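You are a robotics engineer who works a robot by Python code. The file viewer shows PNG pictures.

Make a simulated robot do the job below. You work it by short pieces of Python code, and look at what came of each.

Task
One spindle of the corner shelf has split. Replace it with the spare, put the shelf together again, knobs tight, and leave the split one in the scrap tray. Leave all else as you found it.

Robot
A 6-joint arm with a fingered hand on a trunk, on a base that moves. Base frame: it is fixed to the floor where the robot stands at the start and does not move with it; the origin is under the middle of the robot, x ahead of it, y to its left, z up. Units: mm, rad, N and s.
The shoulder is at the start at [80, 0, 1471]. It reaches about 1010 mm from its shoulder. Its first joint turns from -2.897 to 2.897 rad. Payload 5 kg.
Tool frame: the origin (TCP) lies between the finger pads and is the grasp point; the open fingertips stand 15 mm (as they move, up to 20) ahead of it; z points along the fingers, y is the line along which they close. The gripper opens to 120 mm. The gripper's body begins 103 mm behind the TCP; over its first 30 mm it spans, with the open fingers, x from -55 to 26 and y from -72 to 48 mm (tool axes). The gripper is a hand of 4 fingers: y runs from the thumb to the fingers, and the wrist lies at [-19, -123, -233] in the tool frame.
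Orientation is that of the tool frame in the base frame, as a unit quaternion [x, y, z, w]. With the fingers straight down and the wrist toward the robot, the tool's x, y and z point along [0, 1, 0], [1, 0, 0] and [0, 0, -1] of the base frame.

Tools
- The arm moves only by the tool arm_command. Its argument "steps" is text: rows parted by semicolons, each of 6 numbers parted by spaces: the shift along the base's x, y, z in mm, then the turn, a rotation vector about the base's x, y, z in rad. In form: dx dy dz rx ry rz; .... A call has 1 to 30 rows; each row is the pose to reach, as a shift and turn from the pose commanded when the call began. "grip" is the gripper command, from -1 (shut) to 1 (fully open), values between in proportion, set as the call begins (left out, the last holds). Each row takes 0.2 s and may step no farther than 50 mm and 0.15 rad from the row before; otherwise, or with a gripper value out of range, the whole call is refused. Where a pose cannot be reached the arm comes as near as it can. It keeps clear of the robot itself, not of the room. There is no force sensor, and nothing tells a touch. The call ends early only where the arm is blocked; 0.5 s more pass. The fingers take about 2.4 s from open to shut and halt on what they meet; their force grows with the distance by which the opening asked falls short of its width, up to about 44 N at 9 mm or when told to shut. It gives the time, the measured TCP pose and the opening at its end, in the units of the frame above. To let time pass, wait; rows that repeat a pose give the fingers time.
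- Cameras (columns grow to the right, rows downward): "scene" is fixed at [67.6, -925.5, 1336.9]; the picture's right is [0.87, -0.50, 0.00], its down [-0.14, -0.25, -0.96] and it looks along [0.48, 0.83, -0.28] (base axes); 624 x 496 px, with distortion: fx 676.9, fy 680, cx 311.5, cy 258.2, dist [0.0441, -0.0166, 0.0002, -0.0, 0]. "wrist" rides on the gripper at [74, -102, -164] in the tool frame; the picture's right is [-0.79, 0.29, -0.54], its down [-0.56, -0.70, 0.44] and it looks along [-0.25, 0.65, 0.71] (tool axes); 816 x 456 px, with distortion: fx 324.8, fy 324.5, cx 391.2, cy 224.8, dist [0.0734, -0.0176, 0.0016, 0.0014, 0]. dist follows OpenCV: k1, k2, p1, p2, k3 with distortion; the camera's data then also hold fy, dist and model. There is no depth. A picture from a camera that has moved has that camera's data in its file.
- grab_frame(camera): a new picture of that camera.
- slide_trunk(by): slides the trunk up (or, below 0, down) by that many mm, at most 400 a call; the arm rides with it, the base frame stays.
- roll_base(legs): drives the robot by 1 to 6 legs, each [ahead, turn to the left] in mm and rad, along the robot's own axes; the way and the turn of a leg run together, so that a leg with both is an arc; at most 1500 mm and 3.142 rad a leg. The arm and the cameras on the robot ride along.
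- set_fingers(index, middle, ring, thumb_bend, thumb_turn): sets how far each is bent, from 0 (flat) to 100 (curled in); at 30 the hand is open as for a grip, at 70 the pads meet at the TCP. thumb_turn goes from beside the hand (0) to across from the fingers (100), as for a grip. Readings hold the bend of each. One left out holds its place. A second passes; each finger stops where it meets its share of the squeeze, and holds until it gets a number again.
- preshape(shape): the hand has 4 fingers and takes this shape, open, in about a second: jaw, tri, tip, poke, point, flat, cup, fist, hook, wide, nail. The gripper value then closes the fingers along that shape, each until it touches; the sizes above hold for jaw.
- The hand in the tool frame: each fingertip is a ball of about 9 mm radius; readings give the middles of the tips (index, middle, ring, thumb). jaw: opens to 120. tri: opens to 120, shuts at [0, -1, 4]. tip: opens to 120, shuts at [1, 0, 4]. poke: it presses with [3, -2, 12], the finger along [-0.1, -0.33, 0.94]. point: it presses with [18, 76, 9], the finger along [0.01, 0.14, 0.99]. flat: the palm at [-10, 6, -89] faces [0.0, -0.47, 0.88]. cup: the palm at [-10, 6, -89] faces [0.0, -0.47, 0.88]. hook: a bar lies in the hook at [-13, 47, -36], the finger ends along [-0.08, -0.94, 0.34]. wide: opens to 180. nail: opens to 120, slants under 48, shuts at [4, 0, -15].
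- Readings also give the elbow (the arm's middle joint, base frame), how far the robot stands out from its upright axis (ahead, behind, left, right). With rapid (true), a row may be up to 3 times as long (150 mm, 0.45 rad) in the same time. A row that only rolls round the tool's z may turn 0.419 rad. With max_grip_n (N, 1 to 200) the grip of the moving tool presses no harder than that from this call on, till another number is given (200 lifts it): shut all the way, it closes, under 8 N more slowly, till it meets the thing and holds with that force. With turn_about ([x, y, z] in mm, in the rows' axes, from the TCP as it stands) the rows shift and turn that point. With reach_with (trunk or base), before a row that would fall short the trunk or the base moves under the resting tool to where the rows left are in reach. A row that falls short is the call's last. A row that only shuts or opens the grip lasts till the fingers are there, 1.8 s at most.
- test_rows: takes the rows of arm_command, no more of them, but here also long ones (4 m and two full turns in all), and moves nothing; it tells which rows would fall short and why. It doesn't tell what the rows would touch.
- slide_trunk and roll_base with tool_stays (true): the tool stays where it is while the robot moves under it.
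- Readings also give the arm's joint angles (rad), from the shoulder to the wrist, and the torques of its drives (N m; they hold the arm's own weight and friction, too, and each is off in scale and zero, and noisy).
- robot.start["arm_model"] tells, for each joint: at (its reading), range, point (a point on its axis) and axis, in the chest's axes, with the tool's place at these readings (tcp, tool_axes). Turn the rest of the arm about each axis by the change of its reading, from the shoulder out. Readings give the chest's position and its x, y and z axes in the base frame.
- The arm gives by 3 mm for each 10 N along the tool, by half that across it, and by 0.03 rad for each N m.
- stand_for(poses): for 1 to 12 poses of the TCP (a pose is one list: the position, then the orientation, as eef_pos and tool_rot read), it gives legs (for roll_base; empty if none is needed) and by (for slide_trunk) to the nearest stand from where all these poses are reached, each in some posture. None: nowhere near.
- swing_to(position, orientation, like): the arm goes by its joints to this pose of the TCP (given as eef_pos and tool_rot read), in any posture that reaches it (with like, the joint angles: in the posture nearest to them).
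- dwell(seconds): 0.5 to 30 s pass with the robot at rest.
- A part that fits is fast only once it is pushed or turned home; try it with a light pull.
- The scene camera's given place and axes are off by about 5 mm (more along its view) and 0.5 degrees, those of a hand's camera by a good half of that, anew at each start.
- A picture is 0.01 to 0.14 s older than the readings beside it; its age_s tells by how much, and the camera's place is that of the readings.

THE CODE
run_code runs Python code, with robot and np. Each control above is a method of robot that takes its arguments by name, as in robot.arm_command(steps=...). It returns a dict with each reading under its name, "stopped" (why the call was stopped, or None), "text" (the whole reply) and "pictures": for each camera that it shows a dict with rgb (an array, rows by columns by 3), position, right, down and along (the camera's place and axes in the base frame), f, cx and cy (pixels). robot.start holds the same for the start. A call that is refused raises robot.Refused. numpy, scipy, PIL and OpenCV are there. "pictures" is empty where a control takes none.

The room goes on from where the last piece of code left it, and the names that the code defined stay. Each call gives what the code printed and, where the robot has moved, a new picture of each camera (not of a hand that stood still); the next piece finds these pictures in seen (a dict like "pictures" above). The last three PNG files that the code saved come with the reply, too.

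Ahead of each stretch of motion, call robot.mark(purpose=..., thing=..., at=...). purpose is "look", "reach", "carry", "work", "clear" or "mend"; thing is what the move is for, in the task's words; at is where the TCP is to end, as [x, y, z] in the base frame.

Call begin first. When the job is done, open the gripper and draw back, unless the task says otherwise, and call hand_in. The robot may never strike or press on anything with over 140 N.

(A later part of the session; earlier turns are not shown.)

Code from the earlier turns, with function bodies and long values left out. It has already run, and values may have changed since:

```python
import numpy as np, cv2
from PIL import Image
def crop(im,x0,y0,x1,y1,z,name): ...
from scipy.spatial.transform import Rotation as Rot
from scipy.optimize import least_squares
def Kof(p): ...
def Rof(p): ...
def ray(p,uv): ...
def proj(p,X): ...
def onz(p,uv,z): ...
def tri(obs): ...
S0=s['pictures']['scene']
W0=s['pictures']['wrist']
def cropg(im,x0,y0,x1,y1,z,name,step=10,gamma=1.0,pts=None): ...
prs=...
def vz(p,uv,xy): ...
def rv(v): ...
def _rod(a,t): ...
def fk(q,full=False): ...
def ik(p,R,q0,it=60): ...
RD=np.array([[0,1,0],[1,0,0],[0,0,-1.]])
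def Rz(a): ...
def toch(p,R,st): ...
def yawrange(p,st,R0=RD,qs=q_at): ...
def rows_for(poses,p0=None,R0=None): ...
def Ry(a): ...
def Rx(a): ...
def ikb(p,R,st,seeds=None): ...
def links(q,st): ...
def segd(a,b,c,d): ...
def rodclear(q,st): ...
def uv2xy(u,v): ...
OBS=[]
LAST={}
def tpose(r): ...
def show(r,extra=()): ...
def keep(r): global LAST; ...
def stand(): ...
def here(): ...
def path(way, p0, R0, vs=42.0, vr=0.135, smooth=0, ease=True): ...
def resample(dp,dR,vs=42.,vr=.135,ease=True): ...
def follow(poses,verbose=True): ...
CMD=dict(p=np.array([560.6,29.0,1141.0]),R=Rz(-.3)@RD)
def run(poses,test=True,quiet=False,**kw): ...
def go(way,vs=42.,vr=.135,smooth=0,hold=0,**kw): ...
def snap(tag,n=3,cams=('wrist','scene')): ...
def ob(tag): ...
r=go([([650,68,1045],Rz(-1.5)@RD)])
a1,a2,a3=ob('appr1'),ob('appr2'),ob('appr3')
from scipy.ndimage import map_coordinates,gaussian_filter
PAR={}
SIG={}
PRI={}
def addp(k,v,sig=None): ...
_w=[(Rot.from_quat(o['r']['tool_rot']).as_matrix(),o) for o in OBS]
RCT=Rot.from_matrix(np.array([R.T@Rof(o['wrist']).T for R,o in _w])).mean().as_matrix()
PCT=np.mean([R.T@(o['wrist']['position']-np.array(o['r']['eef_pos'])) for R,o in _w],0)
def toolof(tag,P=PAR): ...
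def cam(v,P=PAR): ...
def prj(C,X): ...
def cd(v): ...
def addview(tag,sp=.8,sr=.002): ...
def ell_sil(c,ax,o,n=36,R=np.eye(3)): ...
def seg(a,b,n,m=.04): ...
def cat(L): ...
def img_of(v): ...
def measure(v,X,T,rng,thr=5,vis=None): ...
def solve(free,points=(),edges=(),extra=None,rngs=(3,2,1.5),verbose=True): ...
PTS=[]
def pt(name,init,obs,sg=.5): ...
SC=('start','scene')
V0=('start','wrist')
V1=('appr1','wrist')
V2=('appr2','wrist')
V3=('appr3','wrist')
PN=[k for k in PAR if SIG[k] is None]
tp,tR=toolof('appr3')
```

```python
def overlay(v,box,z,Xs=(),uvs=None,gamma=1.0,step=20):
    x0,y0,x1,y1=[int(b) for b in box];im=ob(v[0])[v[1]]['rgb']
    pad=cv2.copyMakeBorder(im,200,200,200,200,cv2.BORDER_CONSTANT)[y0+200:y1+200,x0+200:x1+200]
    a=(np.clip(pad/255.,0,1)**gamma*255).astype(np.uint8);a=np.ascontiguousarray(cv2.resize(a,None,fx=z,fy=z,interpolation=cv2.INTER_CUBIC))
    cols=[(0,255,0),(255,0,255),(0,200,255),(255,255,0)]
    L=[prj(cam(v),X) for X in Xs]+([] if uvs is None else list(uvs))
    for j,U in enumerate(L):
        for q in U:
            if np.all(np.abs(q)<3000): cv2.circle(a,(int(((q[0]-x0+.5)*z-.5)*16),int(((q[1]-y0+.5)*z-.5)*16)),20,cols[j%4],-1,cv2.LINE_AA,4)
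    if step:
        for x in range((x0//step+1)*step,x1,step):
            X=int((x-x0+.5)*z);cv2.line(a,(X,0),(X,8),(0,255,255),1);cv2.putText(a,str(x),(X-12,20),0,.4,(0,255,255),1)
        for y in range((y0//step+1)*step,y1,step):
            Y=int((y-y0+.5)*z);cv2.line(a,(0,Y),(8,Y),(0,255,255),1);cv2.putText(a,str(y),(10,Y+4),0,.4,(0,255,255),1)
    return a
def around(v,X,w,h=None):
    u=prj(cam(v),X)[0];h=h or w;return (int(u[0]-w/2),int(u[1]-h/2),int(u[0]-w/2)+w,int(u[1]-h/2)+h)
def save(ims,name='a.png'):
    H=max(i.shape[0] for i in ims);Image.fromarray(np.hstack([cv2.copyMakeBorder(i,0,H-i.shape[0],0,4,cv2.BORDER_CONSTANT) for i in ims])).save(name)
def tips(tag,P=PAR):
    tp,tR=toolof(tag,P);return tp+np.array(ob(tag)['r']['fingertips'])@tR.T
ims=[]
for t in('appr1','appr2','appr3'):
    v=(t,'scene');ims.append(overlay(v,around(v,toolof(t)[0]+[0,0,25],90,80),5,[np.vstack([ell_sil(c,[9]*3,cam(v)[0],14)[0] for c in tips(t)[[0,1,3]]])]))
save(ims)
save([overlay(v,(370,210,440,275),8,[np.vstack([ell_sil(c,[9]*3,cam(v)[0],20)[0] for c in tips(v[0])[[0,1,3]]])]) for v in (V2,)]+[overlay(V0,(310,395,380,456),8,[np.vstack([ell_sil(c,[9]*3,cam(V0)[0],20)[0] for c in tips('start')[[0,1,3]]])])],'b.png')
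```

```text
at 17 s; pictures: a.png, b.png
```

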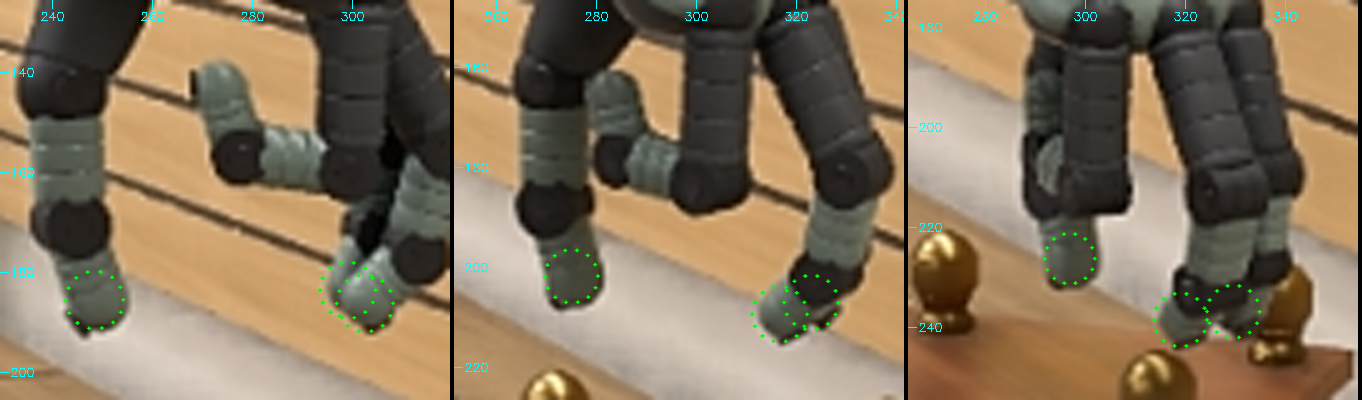

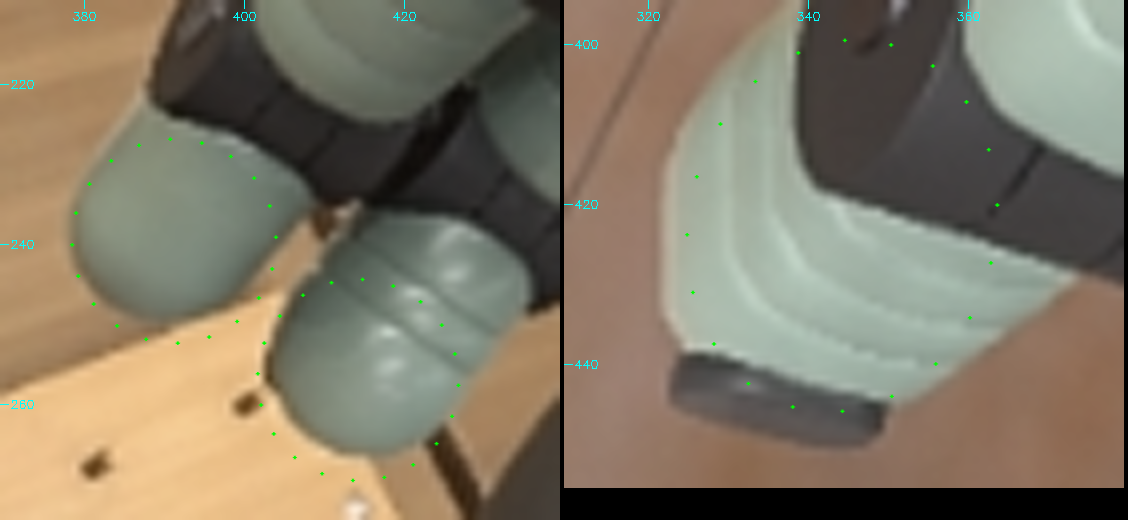

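```python
for t in('appr1','appr2','appr3'):
    u=prj(cam((t,'scene')),tips(t))
    PTS.append(((t,'scene'),(lambda P,t=t:tips(t,P)[1]),u[1]+[.2,-.4],.5))
    PTS.append(((t,'scene'),(lambda P,t=t:tips(t,P)[3]),u[3]+[.1,0],.5))
def tf(t,x): return lambda P: toolof(t,P)[0]+toolof(t,P)[1]@np.array(x)
PTS.append((V2,tf('appr2',[11,41.3,5.4]),np.array([390.3,237.8]),.7));PTS.append((V2,tf('appr2',[-10.8,41.3,5.4]),np.array([414.8,254.3]),.7))
addp('kshape',[13.5,15.5],2.)
def knobf(n): return lambda P,o: ell_sil(P[n],[P['kshape'][0],P['kshape'][0],P['kshape'][1]],o,40)
def upper(n): return lambda v,X,u: X[:,2]>PAR[n][2]-7
EK=[dict(v=v,f=knobf(n),vis=upper(n),s=.6) for n,vs in dict(kN=[SC,V1,V2,V3],kA=[SC,V1,V2,V3],kL=[SC,V1]).items() for v in vs]
CAL=['wt','wr','st','sr','v_start','v_appr1','v_appr2','v_appr3']
M=solve(CAL+PN+['kshape'],PTS,EK,rngs=(2.5,1.5))
save([overlay(e['v'],around(e['v'],PAR[n],w),300//w,[e['f'](PAR,cam(e['v'])[0])[0]],step=0) for e,n,w in [(EK[0],'kN',30),(EK[1],'kN',50),(EK[3],'kN',75),(EK[7],'kA',100)]])
```

```text
wt [-1.074  1.193  0.597] +- [0.656 0.92  0.933]
wr [0.002 0.002 0.002] +- [0.002 0.002 0.002]
st [0.201 0.883 5.698] +- [2.934 3.029 4.446]
sr [ 0.001 -0.004 -0.002] +- [0.003 0.003 0.003]
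v_start [ 0.028  0.048 -0.093 -0.    -0.     0.001] +- [0.757 0.784 0.762 0.002 0.002 0.002]
v_appr1 [-0.278  0.788  0.347  0.001  0.     0.   ] +- [0.554 0.547 0.559 0.002 0.002 0.001]
v_appr2 [ 0.439 -0.709 -0.157 -0.001 -0.001  0.001] +- [0.486 0.493 0.507 0.001 0.002 0.001]
v_appr3 [-0.217 -0.166 -0.058  0.001  0.001 -0.002] +- [0.55  0.534 0.511 0.002 0.002 0.001]
cT [641.378  21.974 976.952] +- [0.662 0.749 0.955]
cM [641.98   21.625 879.381] +- [0.865 0.927 1.234]
cB [642.719  22.611 782.777] +- [1.011 1.04  1.503]
BL [683.589 -82.029 767.007] +- [1.05  1.094 1.671]
FL [565.037 -71.773 765.859] +- [1.022 1.053 1.671]
BR [ 665.072 -301.556  766.513] +- [1.457 1.714 1.912]
s1 [623.758 -88.167 767.04 ] +- [0.966 1.016 1.584]
s2 [ 606.842 -284.476  765.708] +- [1.264 1.522 1.812]
hole [ 587.07  -105.445  851.972] +- [0.889 1.013 1.302]
kN [ 652.091   62.643 1000.664] +- [0.593 0.663 0.765]
kA [ 759.821  152.366 1000.425] +- [0.881 0.935 0.87 ]
kL [ 669.835  259.548 1000.356] +- [0.92  1.336 1.119]
pz0 [652.914 878.853 785.012] +- [3.079 3.002 3.93 ]
pz1 [640.991 754.5   786.256] +- [2.61  2.134 3.301]
pz2 [755.943 745.559 786.654] +- [3.053 2.255 3.218]
pz3 [766.983 870.087 785.157] +- [3.613 2.982 3.775]
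pz4 [880.725 859.313 786.642] +- [4.026 2.999 3.64 ]
pz5 [902.77  950.981 776.524] +- [4.582 3.715 4.061]
pz6 [555.949 671.634 757.319] +- [2.213 1.811 3.18 ]
kshape [13.94  16.528] +- [0.079 0.354]
pt rms 0.3391441741920862 [(('start', 'scene'), array([161. , 293.6]), array([-1.8,  0.4]))]
edge [(24, 0.38), (32, 0.16), (39, 0.3), (31, 0.22), (25, 0.33), (29, 0.31), (29, 0.44), (35, 0.53), (25, 0.25), (29, 0.2)]
at 17 s; pictures: a.png
```

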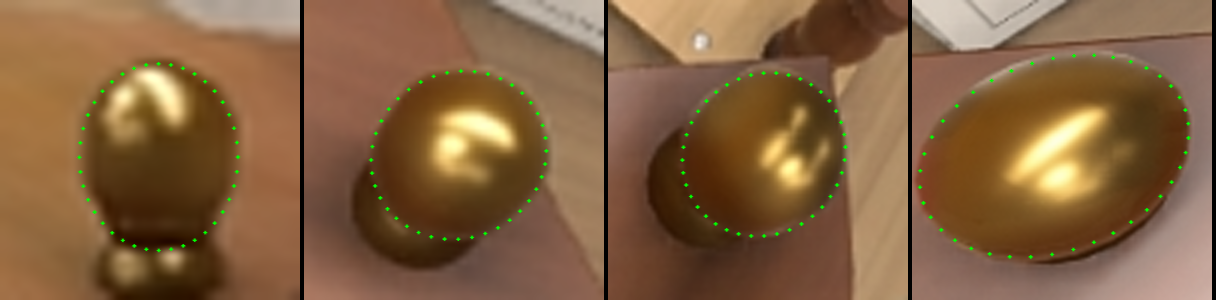

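```python
for t in('appr1','appr2','appr3'):
    o=ob(t);p,R=toolof(t);print(t,p-o['cmd'][0],Rot.from_matrix(R@o['cmd'][1].T).as_rotvec(),R.T@(o['wrist']['position']-np.array(o['r']['eef_pos'])))
def zrange(p,R0,lo=-3.2,hi=3.2):
    st=stand();az=np.arctan2(p[1]-st[1]-80*np.sin(st[2]),p[0]-st[0]-80*np.cos(st[2]))
    a=yawrange(p,st,Rz(az)@R0,[st[2]-az,0,0,1.8,0,-1.3,0])[0];return a[0]+az,a[1]+az
for n in('kN','kA','kL'): print(n,zrange(PAR[n]+[0,0,4],RD))
OFF=np.array([-1.3,.3,-.5])  # true minus commanded
robot.mark(purpose='reach',thing='near knob',at=[652,63,1004])
r=go([(np.array([652.1,63.3,1004.3])-OFF,Rz(-1.62)@RD)],vs=25,grip=-0.1)
o=snap('kN_open');addview('kN_open');print(toolof('kN_open')[0])
v=('kN_open','wrist');vs_=('kN_open','scene')
save([overlay(v,(320,220,460,380),5,[knobf('kN')(PAR,cam(v)[0])[0]]),overlay(vs_,around(vs_,PAR['kN'],100),7,[knobf('kN')(PAR,cam(vs_)[0])[0]])])
```

```text
appr1 [-0.267 -0.675  0.528] [ 0.003 -0.004  0.   ] [  73.951 -101.436 -161.877]
appr2 [-1.521  1.839 -1.015] [-0.002 -0.002 -0.001] [  74.944 -102.041 -163.155]
appr3 [-0.743  1.373 -0.538] [-0.004 -0.001  0.001] [  76.012 -102.841 -162.323]
kN (np.float64(-1.7805304529032564), np.float64(1.8194695470967435))
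kA (np.float64(-2.022007468618389), np.float64(1.877992531381611))
kL (np.float64(-1.6142100370642831), np.float64(3.285789962935717))
t 17.9 pos [ 653.1   62.6 1003.1] err [-0.3 -0.4 -1.7] [-0.006  0.     0.001] w 53.0 bend [52.0, 52.0, 95.0, 52.0, 100.0] zc 1558.8
[ 654.43    64.912 1003.591]
at 18 s; pictures: scene, wrist, a.png
```

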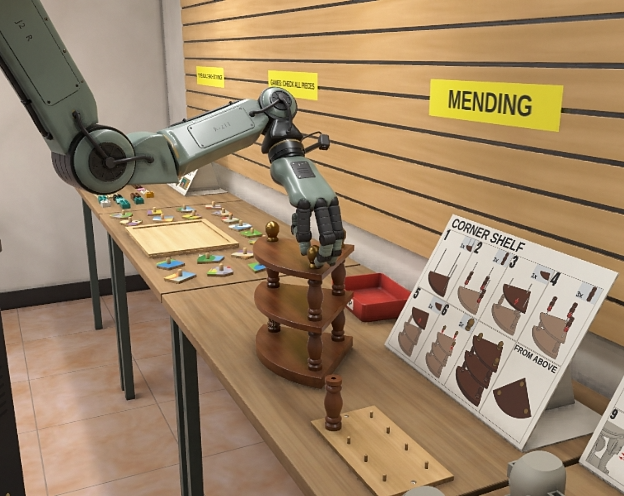

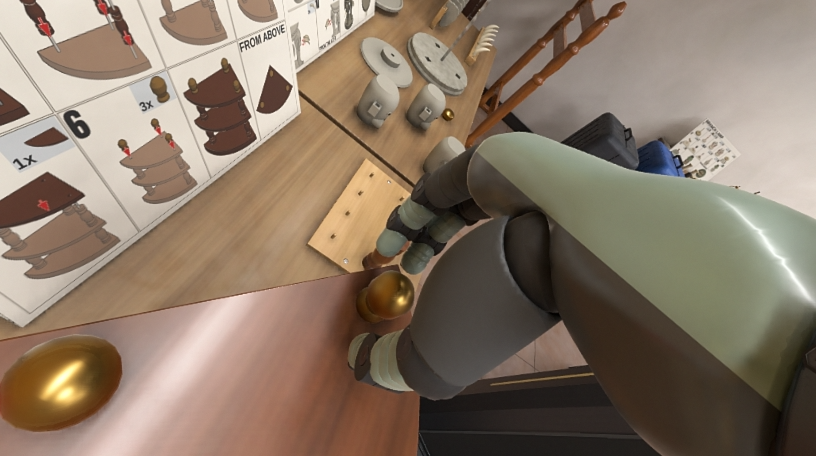

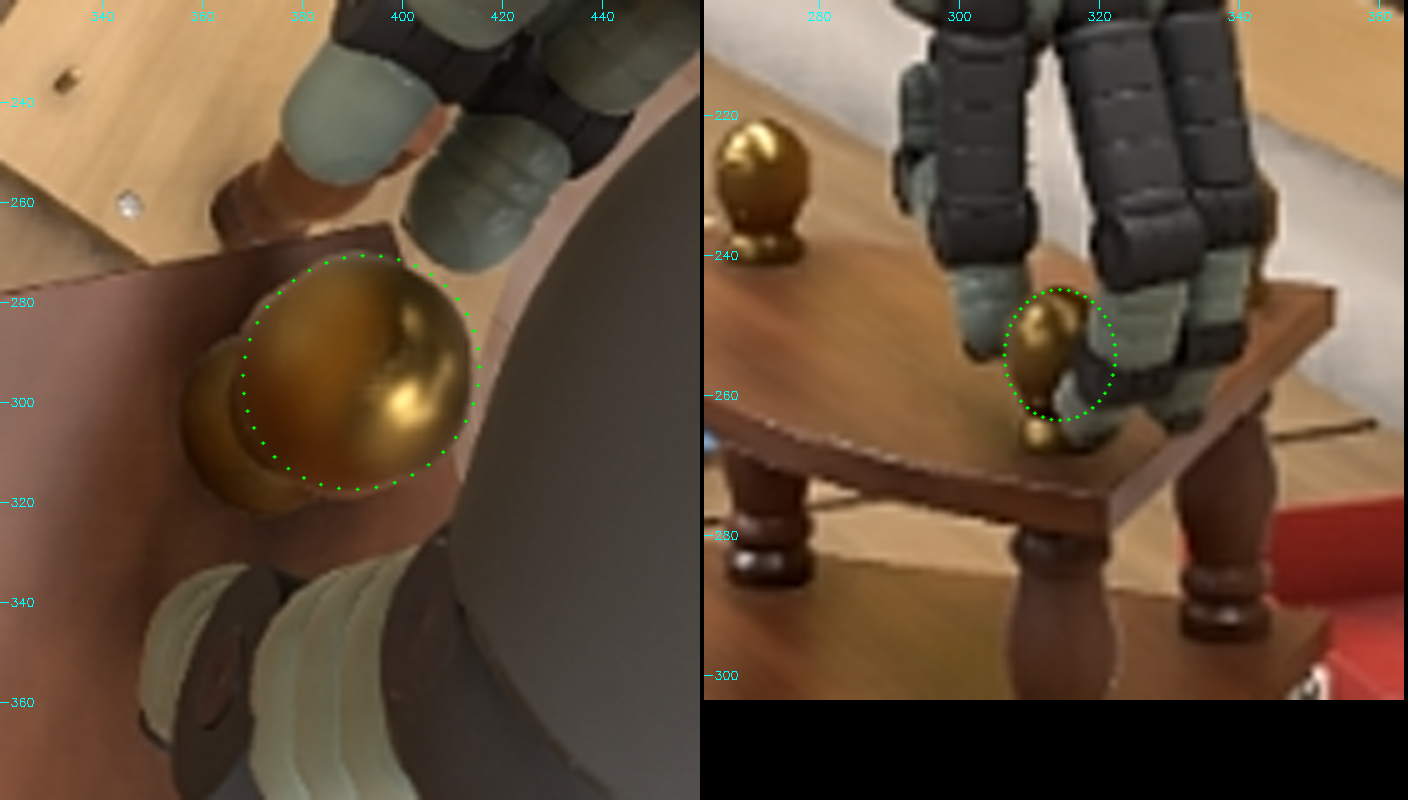

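```python
V4=('kN_open','wrist')
EK+=[dict(v=V4,f=knobf(n),vis=upper(n),s=.6) for n in('kN','kA')]
pt('s1',0,[(V4,(345.2,260.6))],.4);pt('cT',0,[(V4,(398,264))])
CAL.append('v_kN_open')
M=solve(CAL+PN+['kshape'],PTS,EK,rngs=(2.5,1.5),verbose=False)
def intool(tag,X): p,R=toolof(tag);return (np.array(X)-p)@R
print({k:PAR[k] for k in('wt','kN','kA','kL','kshape')},toolof('kN_open')[0]-CMD['p'],intool('kN_open',PAR['kN']))
robot.mark(purpose='reach',thing='near knob',at=[652,63,1004])
r=run([(CMD['p'],CMD['R'])],grip=-1);print(r['text'])
o=snap('kN_grip')
v=('kN_grip','wrist');vs_=('kN_grip','scene')
save([overlay(v,(320,220,460,380),5,[knobf('kN')(PAR,cam(V4)[0])[0]]),overlay(vs_,around(vs_,PAR['kN'],100),7,[knobf('kN')(PAR,cam(vs_)[0])[0]])])
```

```text
{'wt': array([-1.056,  1.229,  0.647]), 'kN': array([ 652.503,   62.788, 1000.6  ]), 'kA': array([ 759.717,  152.741, 1001.227]), 'kL': array([ 670.079,  259.936, 1000.504]), 'kshape': array([14.063, 16.302])} [ 0.508  1.405 -1.248] [-1.329  1.672  2.957]
t 20.0 pos [ 653.5   62.8 1002.8] err [ 0.1 -0.2 -2. ] [-0.008  0.     0.003] w 16.6 bend [66.0, 64.0, 98.0, 63.0, 100.0] zc 1558.1
time: 20.0
eef_pos: [653.5, 62.8, 1002.8]
tool_rot: [1.0, -0.023, 0.0, 0.004]
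width: 16.6
shape: tri
bend: [66.0, 64.0, 98.0, 63.0, 100.0]
fingertips: [[12.0, 15.9, 5.9], [-11.5, 17.7, 4.0], [-33.5, -7.9, -71.2], [0.3, -19.6, 3.0]]
joint angles: [0.712, 0.328, 0.0, 1.503, -0.679, -1.906, 1.578]
joint torques: [0.28, 25.1, 0.2, 8.27, -1.32, -0.38, 0.04]
elbow: [304.4, 134.8, 1185.0]
joints allow a turn about the tool's z of: [0.175, -3.491]
trunk travel left (down, up): [-838.0, 2.0]
robot x, y, heading: [91.4, 40.1, 0.878]
stands out: [533.0, 296.0, 338.0, 471.0]
chest position: [88.9, 41.1, 1558.1]
chest axes: [[0.6373, 0.7706, -0.0002], [-0.7706, 0.6373, 0.0003], [0.0004, 0.0, 1.0]]
at 20 s; pictures: scene, wrist, a.png
```

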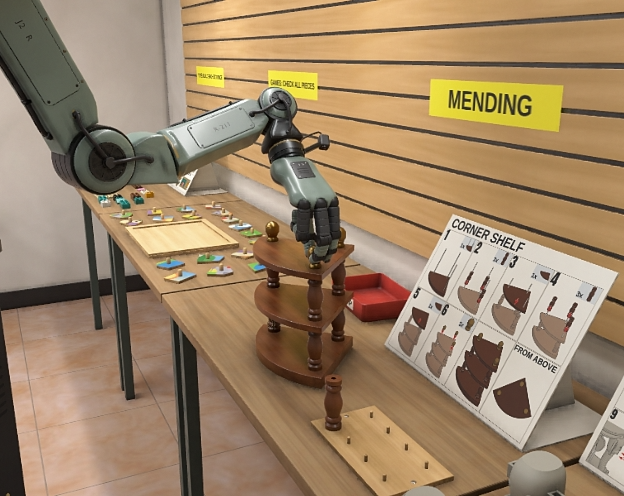

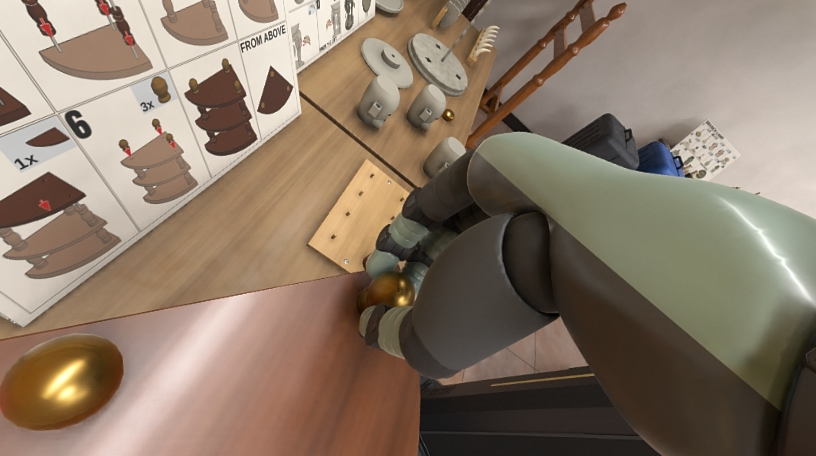

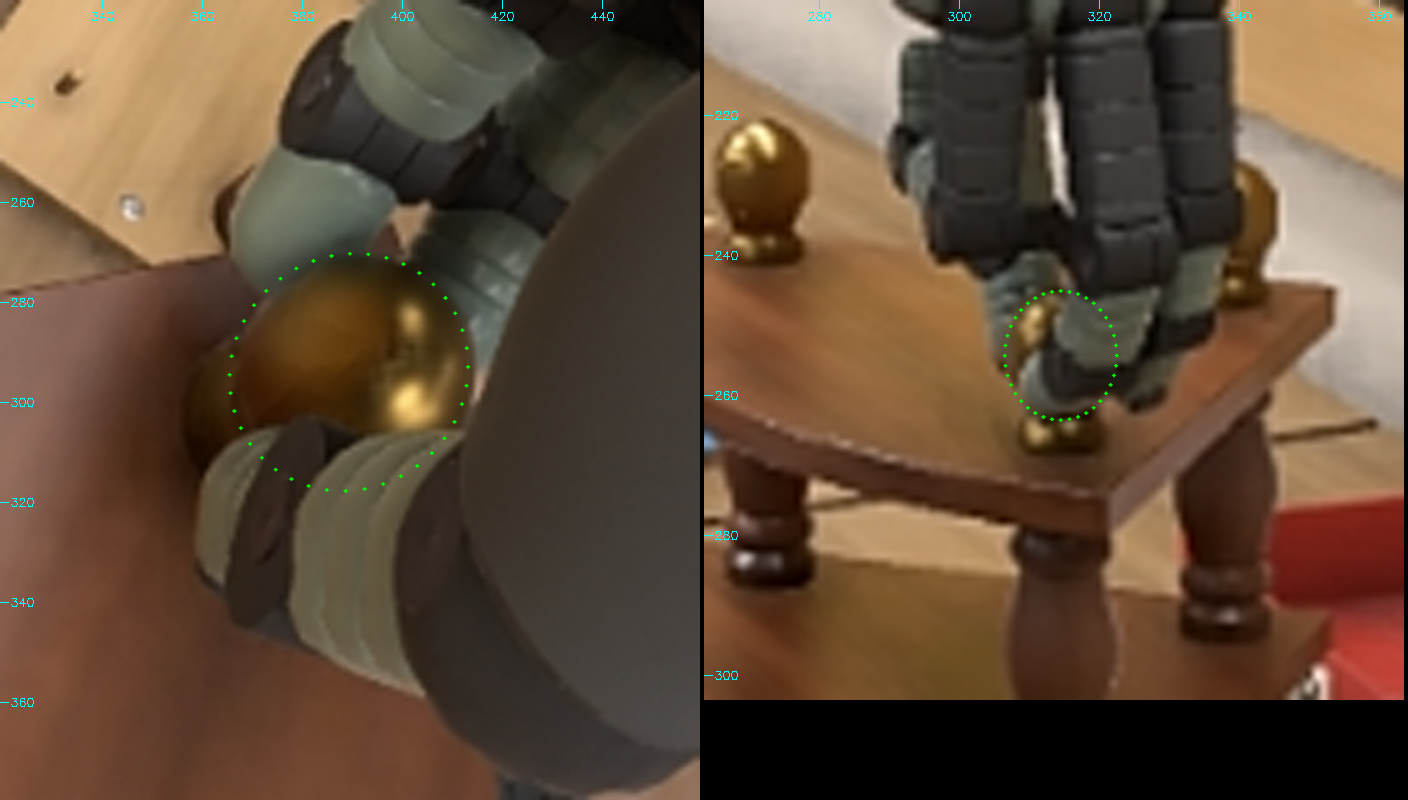

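```python
def lk(a,b,pts,w=15):
    ga=cv2.cvtColor(a,cv2.COLOR_RGB2GRAY).astype(np.float32);gb=cv2.cvtColor(b,cv2.COLOR_RGB2GRAY).astype(np.float32)
    gb=np.clip(gb*np.median(ga[250:,200:])/np.median(gb[250:,200:]),0,255)
    p=np.array(pts,np.float32)[:,None];q,st,e=cv2.calcOpticalFlowPyrLK(ga.astype(np.uint8),gb.astype(np.uint8),p,None,winSize=(w,w),maxLevel=1)
    return (q-p)[:,0]
BASEP=[(321,383),(351,340),(260,330),(314,366),(337,337)]
def shelfshift(tag,ref='start'): return np.round(lk(ob(ref)['scene']['rgb'],ob(tag)['scene']['rgb'],BASEP),1).tolist()
def turn(piv,ang,rise=0,vr=.2):
    n=int(np.ceil(abs(ang)/vr))+1;w=np.ones(n);w[0]=w[-1]=.5;out=[]
    for f in np.cumsum(w)/w.sum():
        M=Rz(ang*f);out.append((piv+M@(CMD['p']-piv)+[0,0,rise*f],M@CMD['R']))
    return out
def gripcenter():
    T=np.array(LAST['fingertips'])[[0,1,3]];f=lambda c:np.linalg.norm(T[:,:2]-c[:2],axis=1)-c[2]-np.array([0,0,.5])
    return least_squares(f,[0,0,20]).x
print(gripcenter())
piv=CMD['p']+CMD['R']@np.array([-1,.7,0])
robot.mark(purpose='work',thing='near knob',at=[652,63,1005])
r=run(turn(piv,.5,.2,.14));o=snap('kN_t1');print(shelfshift('kN_t1'),gripcenter(),r['joint torques'])
```

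```text
[-0.977  0.783 19.923]
t 21.5 pos [ 653.7   65.4 1004.2] err [ 0.7  2.  -0.8] [-0.006 -0.001 -0.003] w 15.4 bend [66.0, 64.0, 100.0, 63.0, 100.0] zc 1558.1
[[0.10000000149011612, -0.10000000149011612], [-0.0, 0.10000000149011612], [0.30000001192092896, 0.4000000059604645], [0.10000000149011612, -0.0], [0.0, 0.0]] [-0.586  0.342 19.73 ] [-0.89, 22.14, -0.15, 8.29, -0.66, 1.08, 0.18]
at 21 s; pictures: scene, wrist
```

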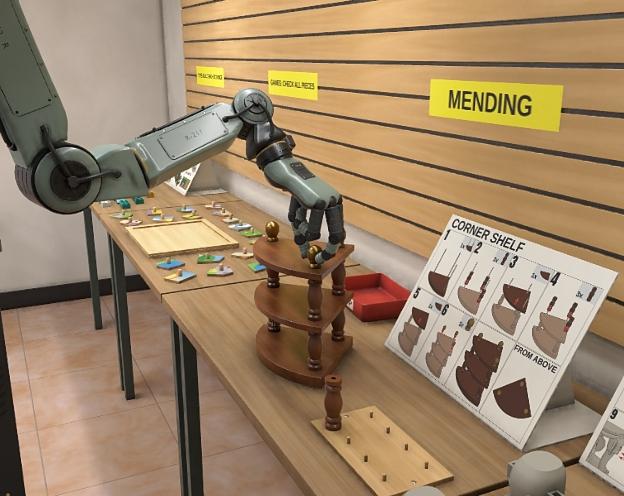

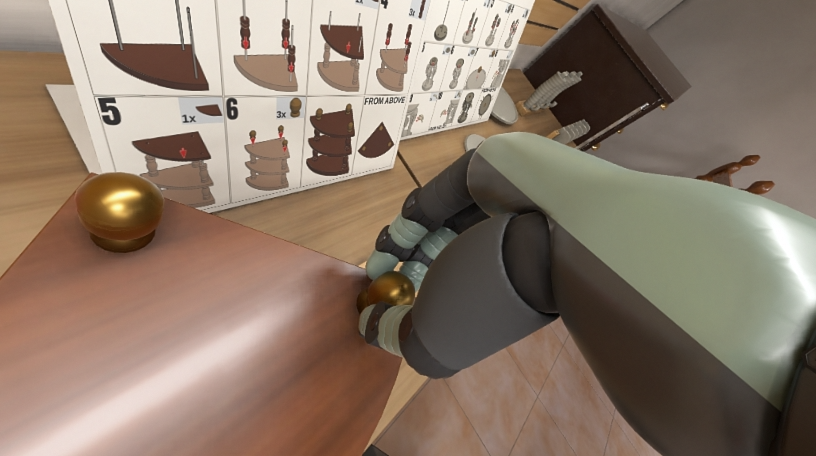

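```python
def shelfshift(tag,ref='start'): return np.round(lk(ob(ref)['scene']['rgb'],ob(tag)['scene']['rgb'],BASEP).astype(float),1).tolist()
piv=CMD['p']+CMD['R']@np.array([-.8,.6,0])
r=run(turn(piv,2.8,1.0,.14));o=snap('kN_t2');print(shelfshift('kN_t2'),gripcenter(),r['joint torques'],r['fingertips'])
vs_=('kN_t2','scene')
save([overlay(('kN_t2','wrist'),(320,220,460,380),4,[knobf('kN')(PAR,cam(V4)[0])[0]][:0]),overlay(SC,(295,235,335,285),12),overlay(vs_,(295,235,335,285),12)])
```

```text
t 26.0 pos [ 651.2   61.8 1005.3] err [-0.6 -0.  -0.7] [ 0.006 -0.006 -0.007] w 15.6 bend [68.0, 65.0, 100.0, 62.0, 100.0] zc 1557.6
[[0.2, 0.2], [-0.1, -0.1], [-0.1, 0.7], [1.9, -1.0], [0.2, -0.2]] [-6.561 -0.586 19.975] [-2.6, 28.3, 0.35, 7.17, 2.28, 1.15, -0.15] [[7.4, 13.7, 4.6], [-14.6, 17.7, 4.3], [-33.6, -4.6, -78.7], [-1.8, -20.5, 2.5]]
at 26 s; pictures: scene, wrist, a.png
```

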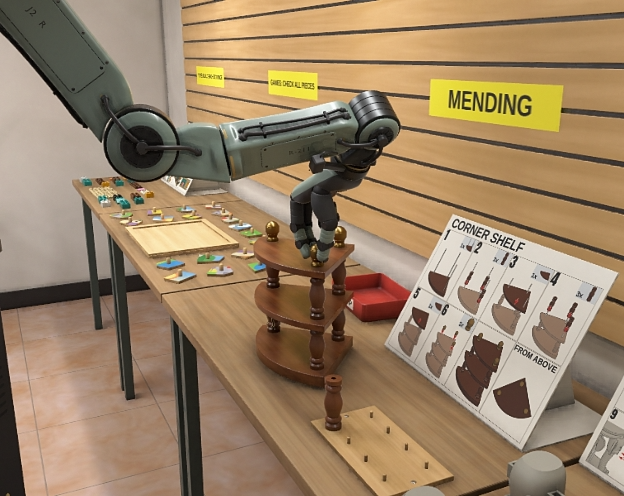

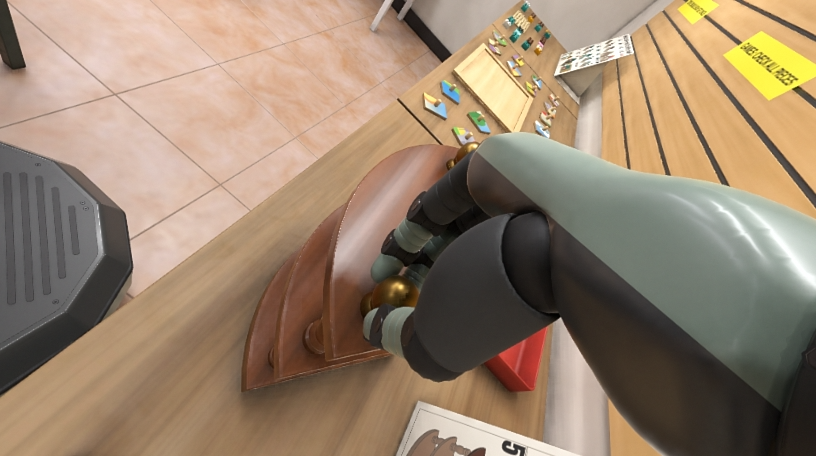

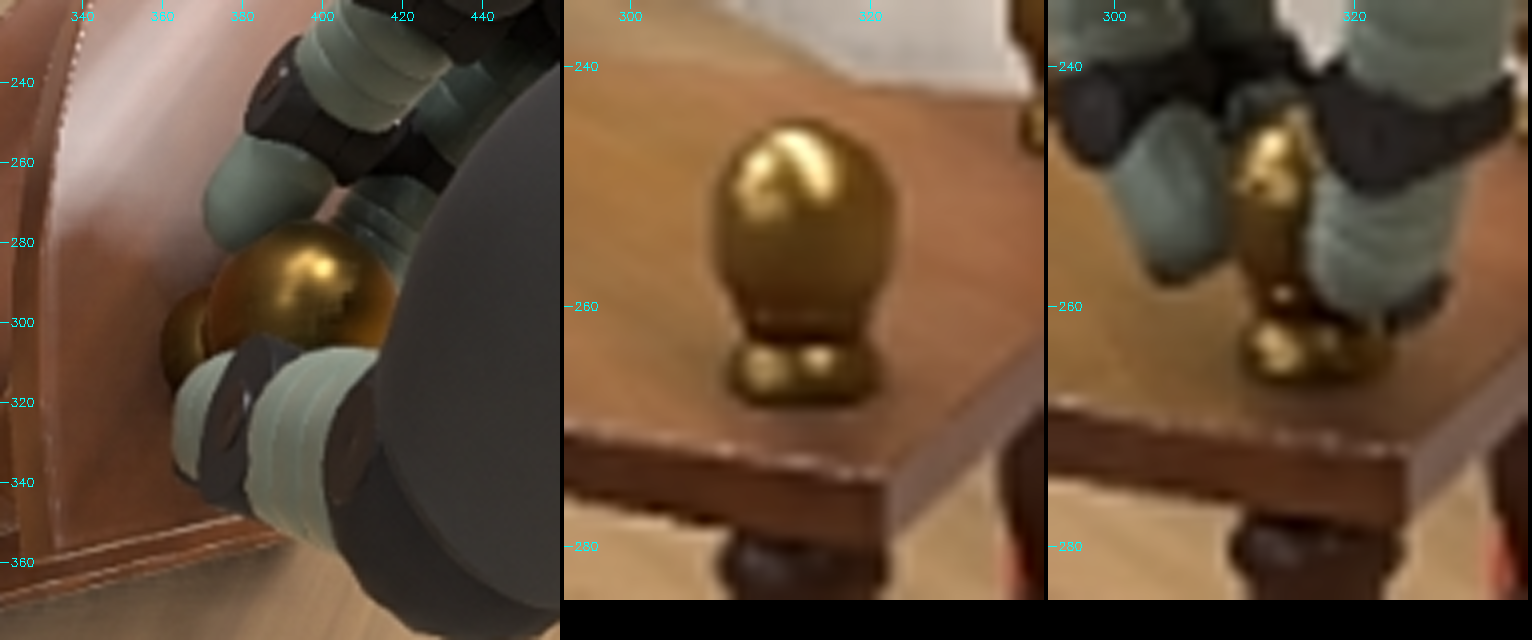

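```python
# shelf model: origin at apex, +x along the bisector toward the arc. dims: R, z levels
addp('sh0',[793,152,np.pi-.09]);addp('shd',[200,762,783,869.5,879.5,967,977]);addp('rods',[34,140,98.5],None)
def shR(P,k):
    v=P[k];R=Rz(v[2])
    if len(v)>3: R=rv([v[4],v[5],0])@R
    return np.array([v[0],v[1],v[3] if len(v)>3 else 0]),R
def sh2w(P,k,X): o,R=shR(P,k);return o+np.array(X)@R.T
def rodxy(P): a,b,c=P['rods'];return dict(A=np.array([a,0]),N=np.array([b,c]),L=np.array([b,-c]))
def outline(Rr,z,na=40,ns=20):
    t=np.linspace(-np.pi/4+.02,np.pi/4-.02,na);q=np.sqrt(.5)*Rr
    return cat([(np.c_[Rr*np.cos(t),Rr*np.sin(t),np.full(na,z)],np.c_[-np.sin(t),np.cos(t),np.zeros(na)]),seg([0,0,z],[q,q,z],ns),seg([0,0,z],[q,-q,z],ns)])
def inboard(X,Rr,z0,z1,m=.6):
    return (X[...,2]>z0+m)&(X[...,2]<z1-m)&(np.hypot(X[...,0],X[...,1])<Rr-m)&(X[...,0]-np.abs(X[...,1])>m*1.41)
def handmask(v):
    p=ob(v[0])[v[1]]
    if 'hm' not in p:
        im=cv2.GaussianBlur(p['rgb'],(3,3),0).astype(int);m=((im[...,0]-im[...,1]<7)&(im[...,0]-im[...,2]<22))|(im.max(2)<32)
        m&=im.min(2)<190
        if v[1]=='wrist':
            reg=np.zeros(m.shape,np.uint8);cv2.fillPoly(reg,[np.array([(310,456),(330,330),(345,230),(440,130),(520,120),(816,200),(816,456)])],1);m&=reg>0
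            core=np.zeros(m.shape,np.uint8);cv2.fillPoly(core,[np.array([(468,160),(490,133),(540,133),(620,165),(720,180),(816,218),(816,456),(655,456),(600,395),(560,318),(500,340),(440,360),(412,330),(425,270),(470,225)])],1);m|=core>0
        m=cv2.morphologyEx(m.astype(np.uint8),cv2.MORPH_OPEN,np.ones((4,4),np.uint8))
        p['hm']=cv2.dilate(m,np.ones((7,7),np.uint8))>0
    return p['hm']
def nothand(v,u):
    m=handmask(v);x=np.clip(u[:,0].round().astype(int),0,m.shape[1]-1);y=np.clip(u[:,1].round().astype(int),0,m.shape[0]-1);return ~m[y,x]
def shelfvis(k,boards=(0,1,2),posts=(783,1018)):
    def f(v,X,u):
        o=cam(v)[0];d=o-X;d/=np.linalg.norm(d,axis=1)[:,None];S=X[:,None]+d[:,None]*np.arange(1.5,330,2.)[None,:,None]
        oo,R=shR(PAR,k);S=(S-oo)@R;D=PAR['shd'];hid=np.zeros(len(X),bool)
        for b in boards: hid|=inboard(S,D[0],D[1+2*b],D[2+2*b]).any(1)
        for r in rodxy(PAR).values(): hid|=((np.linalg.norm(S[...,:2]-r,axis=2)<17)&(S[...,2]>posts[0])&(S[...,2]<posts[1])).any(1)
        return ~hid&nothand(v,u)
    return f
def shelff(k,lv):
    def f(P,o):
        D=P['shd'];X,T=cat([outline(D[0],D[i]) for i in lv]);oo,R=shR(P,k);return oo+X@R.T,T@R.T
    return f
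def shknob(k,n): return lambda P,o: ell_sil(sh2w(P,k,np.r_[rodxy(P)[n],P['kz'][0]]),[P['kshape'][0]]*2+[P['kshape'][1]],o,40)
addp('kz',[1000.6])
kvis=lambda v,X,u:(X[:,2]>PAR['kz'][0]-7)&nothand(v,u)
ES=[dict(v=v,f=shelff('sh0',lv),vis=shelfvis('sh0'),s=.6,thr=4) for v,lv in [(SC,(1,2,3,4,5,6)),(V1,(2,4,6)),(V2,(6,)),(V3,(6,)),(V4,(6,))]]
ES+=[dict(v=v,f=shknob('sh0',n),vis=kvis,s=.6) for n,vs in dict(N=[SC,V1,V2,V3,V4],A=[SC,V1,V2,V3,V4],L=[SC,V1]).items() for v in vs]
kc=np.array([PAR[n][:2] for n in('kA','kN','kL')]);b=(kc[1]+kc[2])/2-kc[0];b/=np.linalg.norm(b)
PAR['sh0']=np.r_[kc[0]-34*b,np.arctan2(b[1],b[0])%(2*np.pi)];PAR['rods']=np.array([34,34+np.linalg.norm((kc[1]+kc[2])/2-kc[0]),np.linalg.norm(kc[1]-kc[2])/2]);print(PAR['sh0'],PAR['rods'])
q=np.sqrt(.5)
PS=[(v,(lambda P,i=i:sh2w(P,'sh0',[P['shd'][0]*q,P['shd'][0]*q,P['shd'][i]])),np.array(uv),.5) for i,obs in {6:[(SC,(321.4,273.9)),(V1,(319,269.5)),(V2,(327.3,292.1)),(V3,(373.7,277.7))],4:[(SC,(321.4,327.4)),(V1,(291,294.8))],2:[(SC,(321.2,377.6)),(V1,(269.8,312.8))]}.items() for v,uv in obs]
PS.append((SC,lambda P:sh2w(P,'sh0',[0,0,P['shd'][6]]),np.array([353.6,244.8]),.5))
SIG['shd']=np.ones(7)*5
M=solve(['sh0','shd','rods','kz'],PS,ES,rngs=(3,2),verbose=False)
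M=solve(CAL+PN+['kshape','sh0','shd','rods','kz'],PTS+PS,ES,rngs=(1.5,1.2),verbose=False)
for k in CAL+['kshape','sh0','shd','rods','kz']: print(k,PAR[k])
save([overlay(SC,(245,215,365,395),5,uvs=[M[0][0][M[0][2]]]),overlay(V1,(0,100,330,345),3,[shelff('sh0',(2,4,6))(PAR,0)[0][M[1][2]]])])
```

```text
[793.587 149.774   3.054] [ 34.    132.803  98.965]
wt [-0.495  1.563  0.729]
wr [0.004 0.    0.004]
st [ 0.017 -4.255  9.363]
sr [ 0.005 -0.004 -0.004]
v_start [-0.056  0.15  -0.38   0.001  0.001  0.001]
v_appr1 [-0.118  0.962  0.975  0.002  0.002  0.001]
v_appr2 [ 0.93  -0.456 -0.335 -0.002 -0.     0.001]
v_appr3 [-0.071 -0.093 -0.215 -0.     0.001 -0.002]
v_kN_open [-0.744 -0.666 -0.076 -0.001  0.001  0.   ]
kshape [14.08 16.54]
sh0 [793.657 149.554   3.054]
shd [198.576 762.091 782.23  869.001 879.723 966.139 977.021]
rods [ 34.252 133.139  98.829]
kz [1000.542]
at 26 s; pictures: a.png
```

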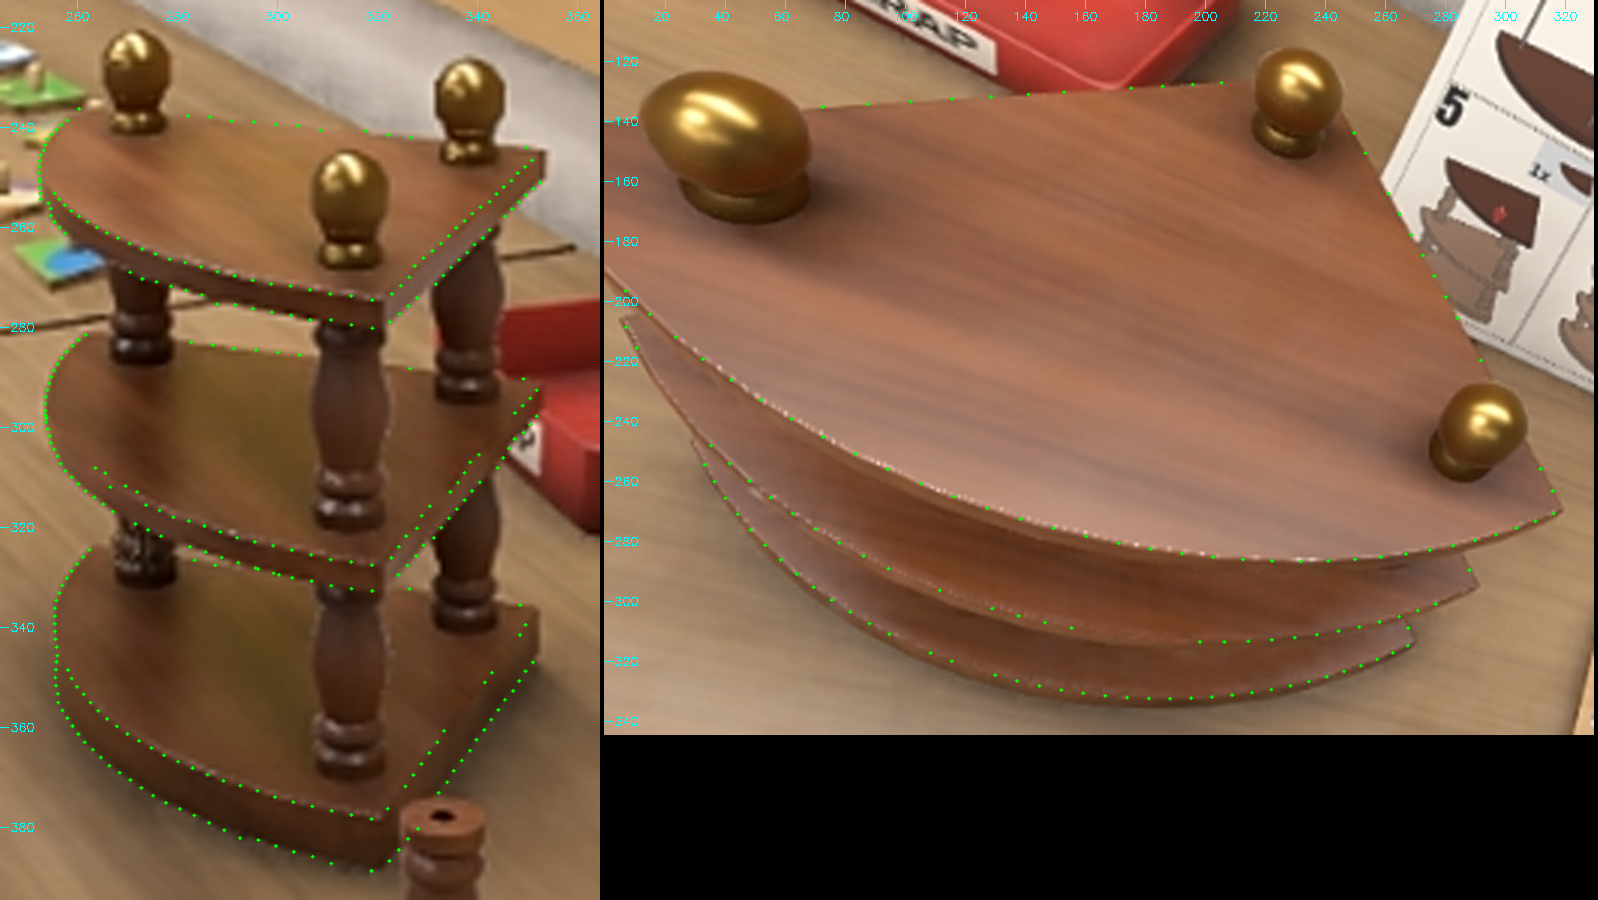

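```python
SH=dict(cur='sh0')
def fitshelf(tag,boards=(0,1,2),knobs='',wl=None,six=False,posts=(783,1018),init=None,rngs=(4,2.5,1.5),useW=True,show=True):
    k='sh_'+tag;v0=PAR[SH['cur']][:3] if init is None else init
    addp(k,np.r_[v0,0,0,0] if six else v0,[20,20,.2,3,.03,.03] if six else [20,20,.2])
    if 'v_'+tag not in PAR: addview(tag)
    vs=(tag,'scene');vw=(tag,'wrist')
    E=[dict(v=vs,f=shelff(k,[i for b in boards for i in(1+2*b,2+2*b)][1:]),vis=shelfvis(k,boards,posts),s=.6,thr=4)]
    E+=[dict(v=vs,f=shknob(k,n),vis=kvis,s=.6) for n in knobs]
    fr=[k]
    if useW:
        E+=[dict(v=vw,f=shelff(k,wl or [2+2*b for b in boards]),vis=shelfvis(k,boards,posts),s=.8,thr=4,k=1.6)]+[dict(v=vw,f=shknob(k,n),vis=kvis,s=.8,k=1.6) for n in knobs];fr.append('v_'+tag)
    M=solve(fr,(),E,rngs=rngs,verbose=show)
    if show:
        iw=1+len(knobs)
        save([overlay(vs,(245,215,365,395),4,[E[0]['f'](PAR,0)[0][M[0][2]]])]+([overlay(vw,(0,0,560,456),1.6,[E[iw]['f'](PAR,0)[0][M[iw][2]]],step=0)] if useW else []))
    print({n:np.round(sh2w(PAR,k,np.r_[r,1000])[:2],1).tolist() for n,r in rodxy(PAR).items()})
    return k
print({n:np.round(sh2w(PAR,'sh0',np.r_[r,1000])[:2],1).tolist() for n,r in rodxy(PAR).items()})
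k=fitshelf('kN_t2',knobs='AL',six=False)
print(toolof('kN_t2')[0],CMD['p'],intool('kN_t2',sh2w(PAR,k,np.r_[rodxy(PAR)['N'],1000.6])))
```

```text
{'A': [759.5, 152.5], 'N': [652.4, 62.7], 'L': [669.7, 259.6]}
sh_kN_t2 [797.192 154.52    3.078] +- [0.181 0.316 0.002]
v_kN_t2 [ 0.085 -0.448  0.295  0.    -0.006 -0.   ] +- [0.288 0.397 0.46  0.002 0.001 0.002]
edge [(270, 0.35), (12, 0.22), (24, 0.3), (107, 0.4), (0, 0), (11, 0.79)]
{'A': [763.0, 156.7], 'N': [658.0, 64.4], 'L': [670.6, 261.6]}
[ 653.821   60.289 1007.403] [ 651.773   61.844 1006.   ] [-4.515  3.591  6.883]
at 26 s; pictures: a.png
```

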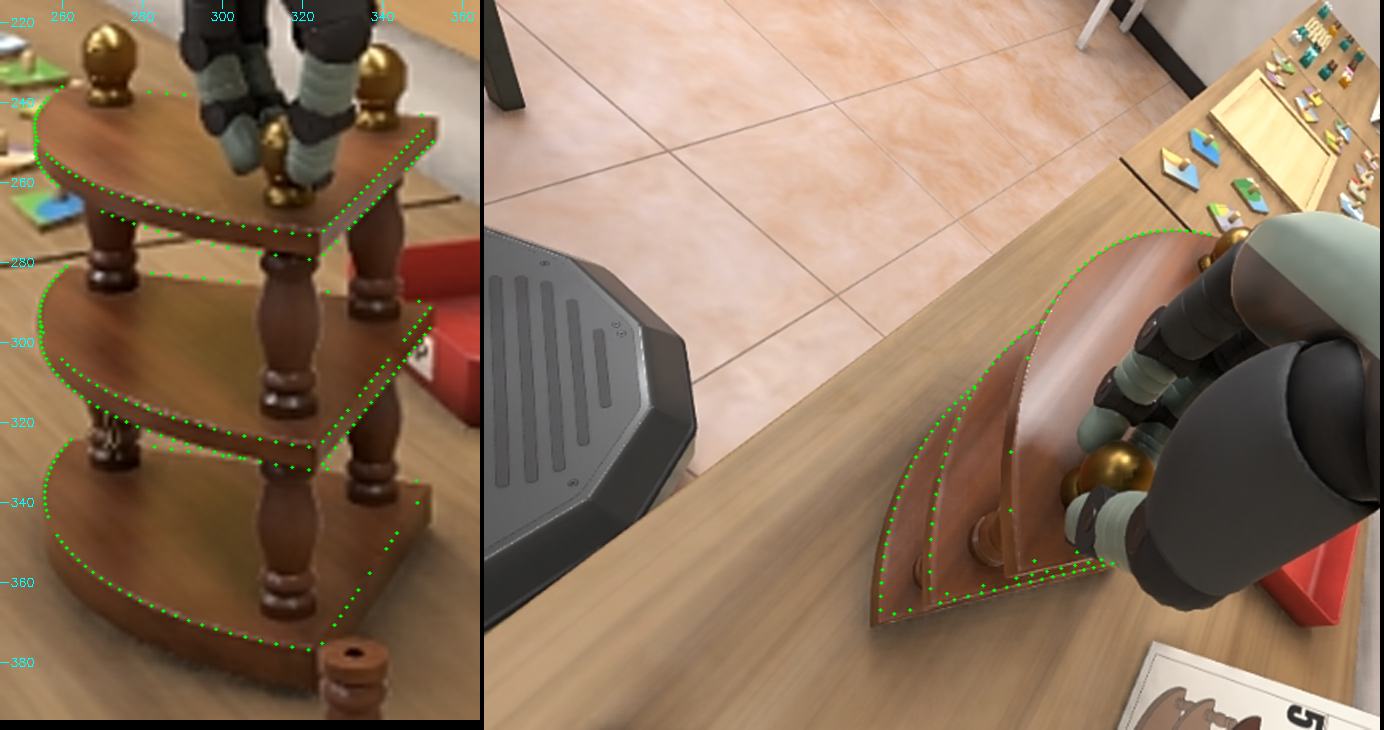

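```python
PAR['v_kN_t2']*=0
k=fitshelf('kN_t2',knobs='AL',six=True,init=PAR['sh_kN_t2'][:3],rngs=(3,2,1.5))
print([sh2w(PAR,k,X) for X in ([0,0,762],[140,140,762],[140,-140,762],[198,0,762])])
print(toolof('kN_t2')[0],CMD['p'],intool('kN_t2',sh2w(PAR,k,np.r_[rodxy(PAR)['N'],1000.6])))
```

```text
sh_kN_t2 [786.809 147.606   3.079  -1.013  -0.007   0.011] +- [1.127 1.247 0.002 0.339 0.001 0.001]
v_kN_t2 [-0.166 -0.834  0.047 -0.002 -0.    -0.   ] +- [0.406 0.602 0.444 0.002 0.001 0.002]
edge [(271, 0.17), (12, 0.29), (24, 0.32), (117, 0.39), (0, 0), (11, 0.38)]
{'A': [763.2, 156.4], 'N': [658.3, 64.0], 'L': [670.7, 261.2]}
[array([794.841, 152.649, 760.928]), array([646.332,  21.731, 763.36 ]), array([663.917, 301.171, 761.325]), array([597.243, 165.098, 762.928])]
[ 653.57    59.902 1007.155] [ 651.773   61.844 1006.   ] [-5.062  3.539  5.632]
at 26 s; pictures: a.png
```

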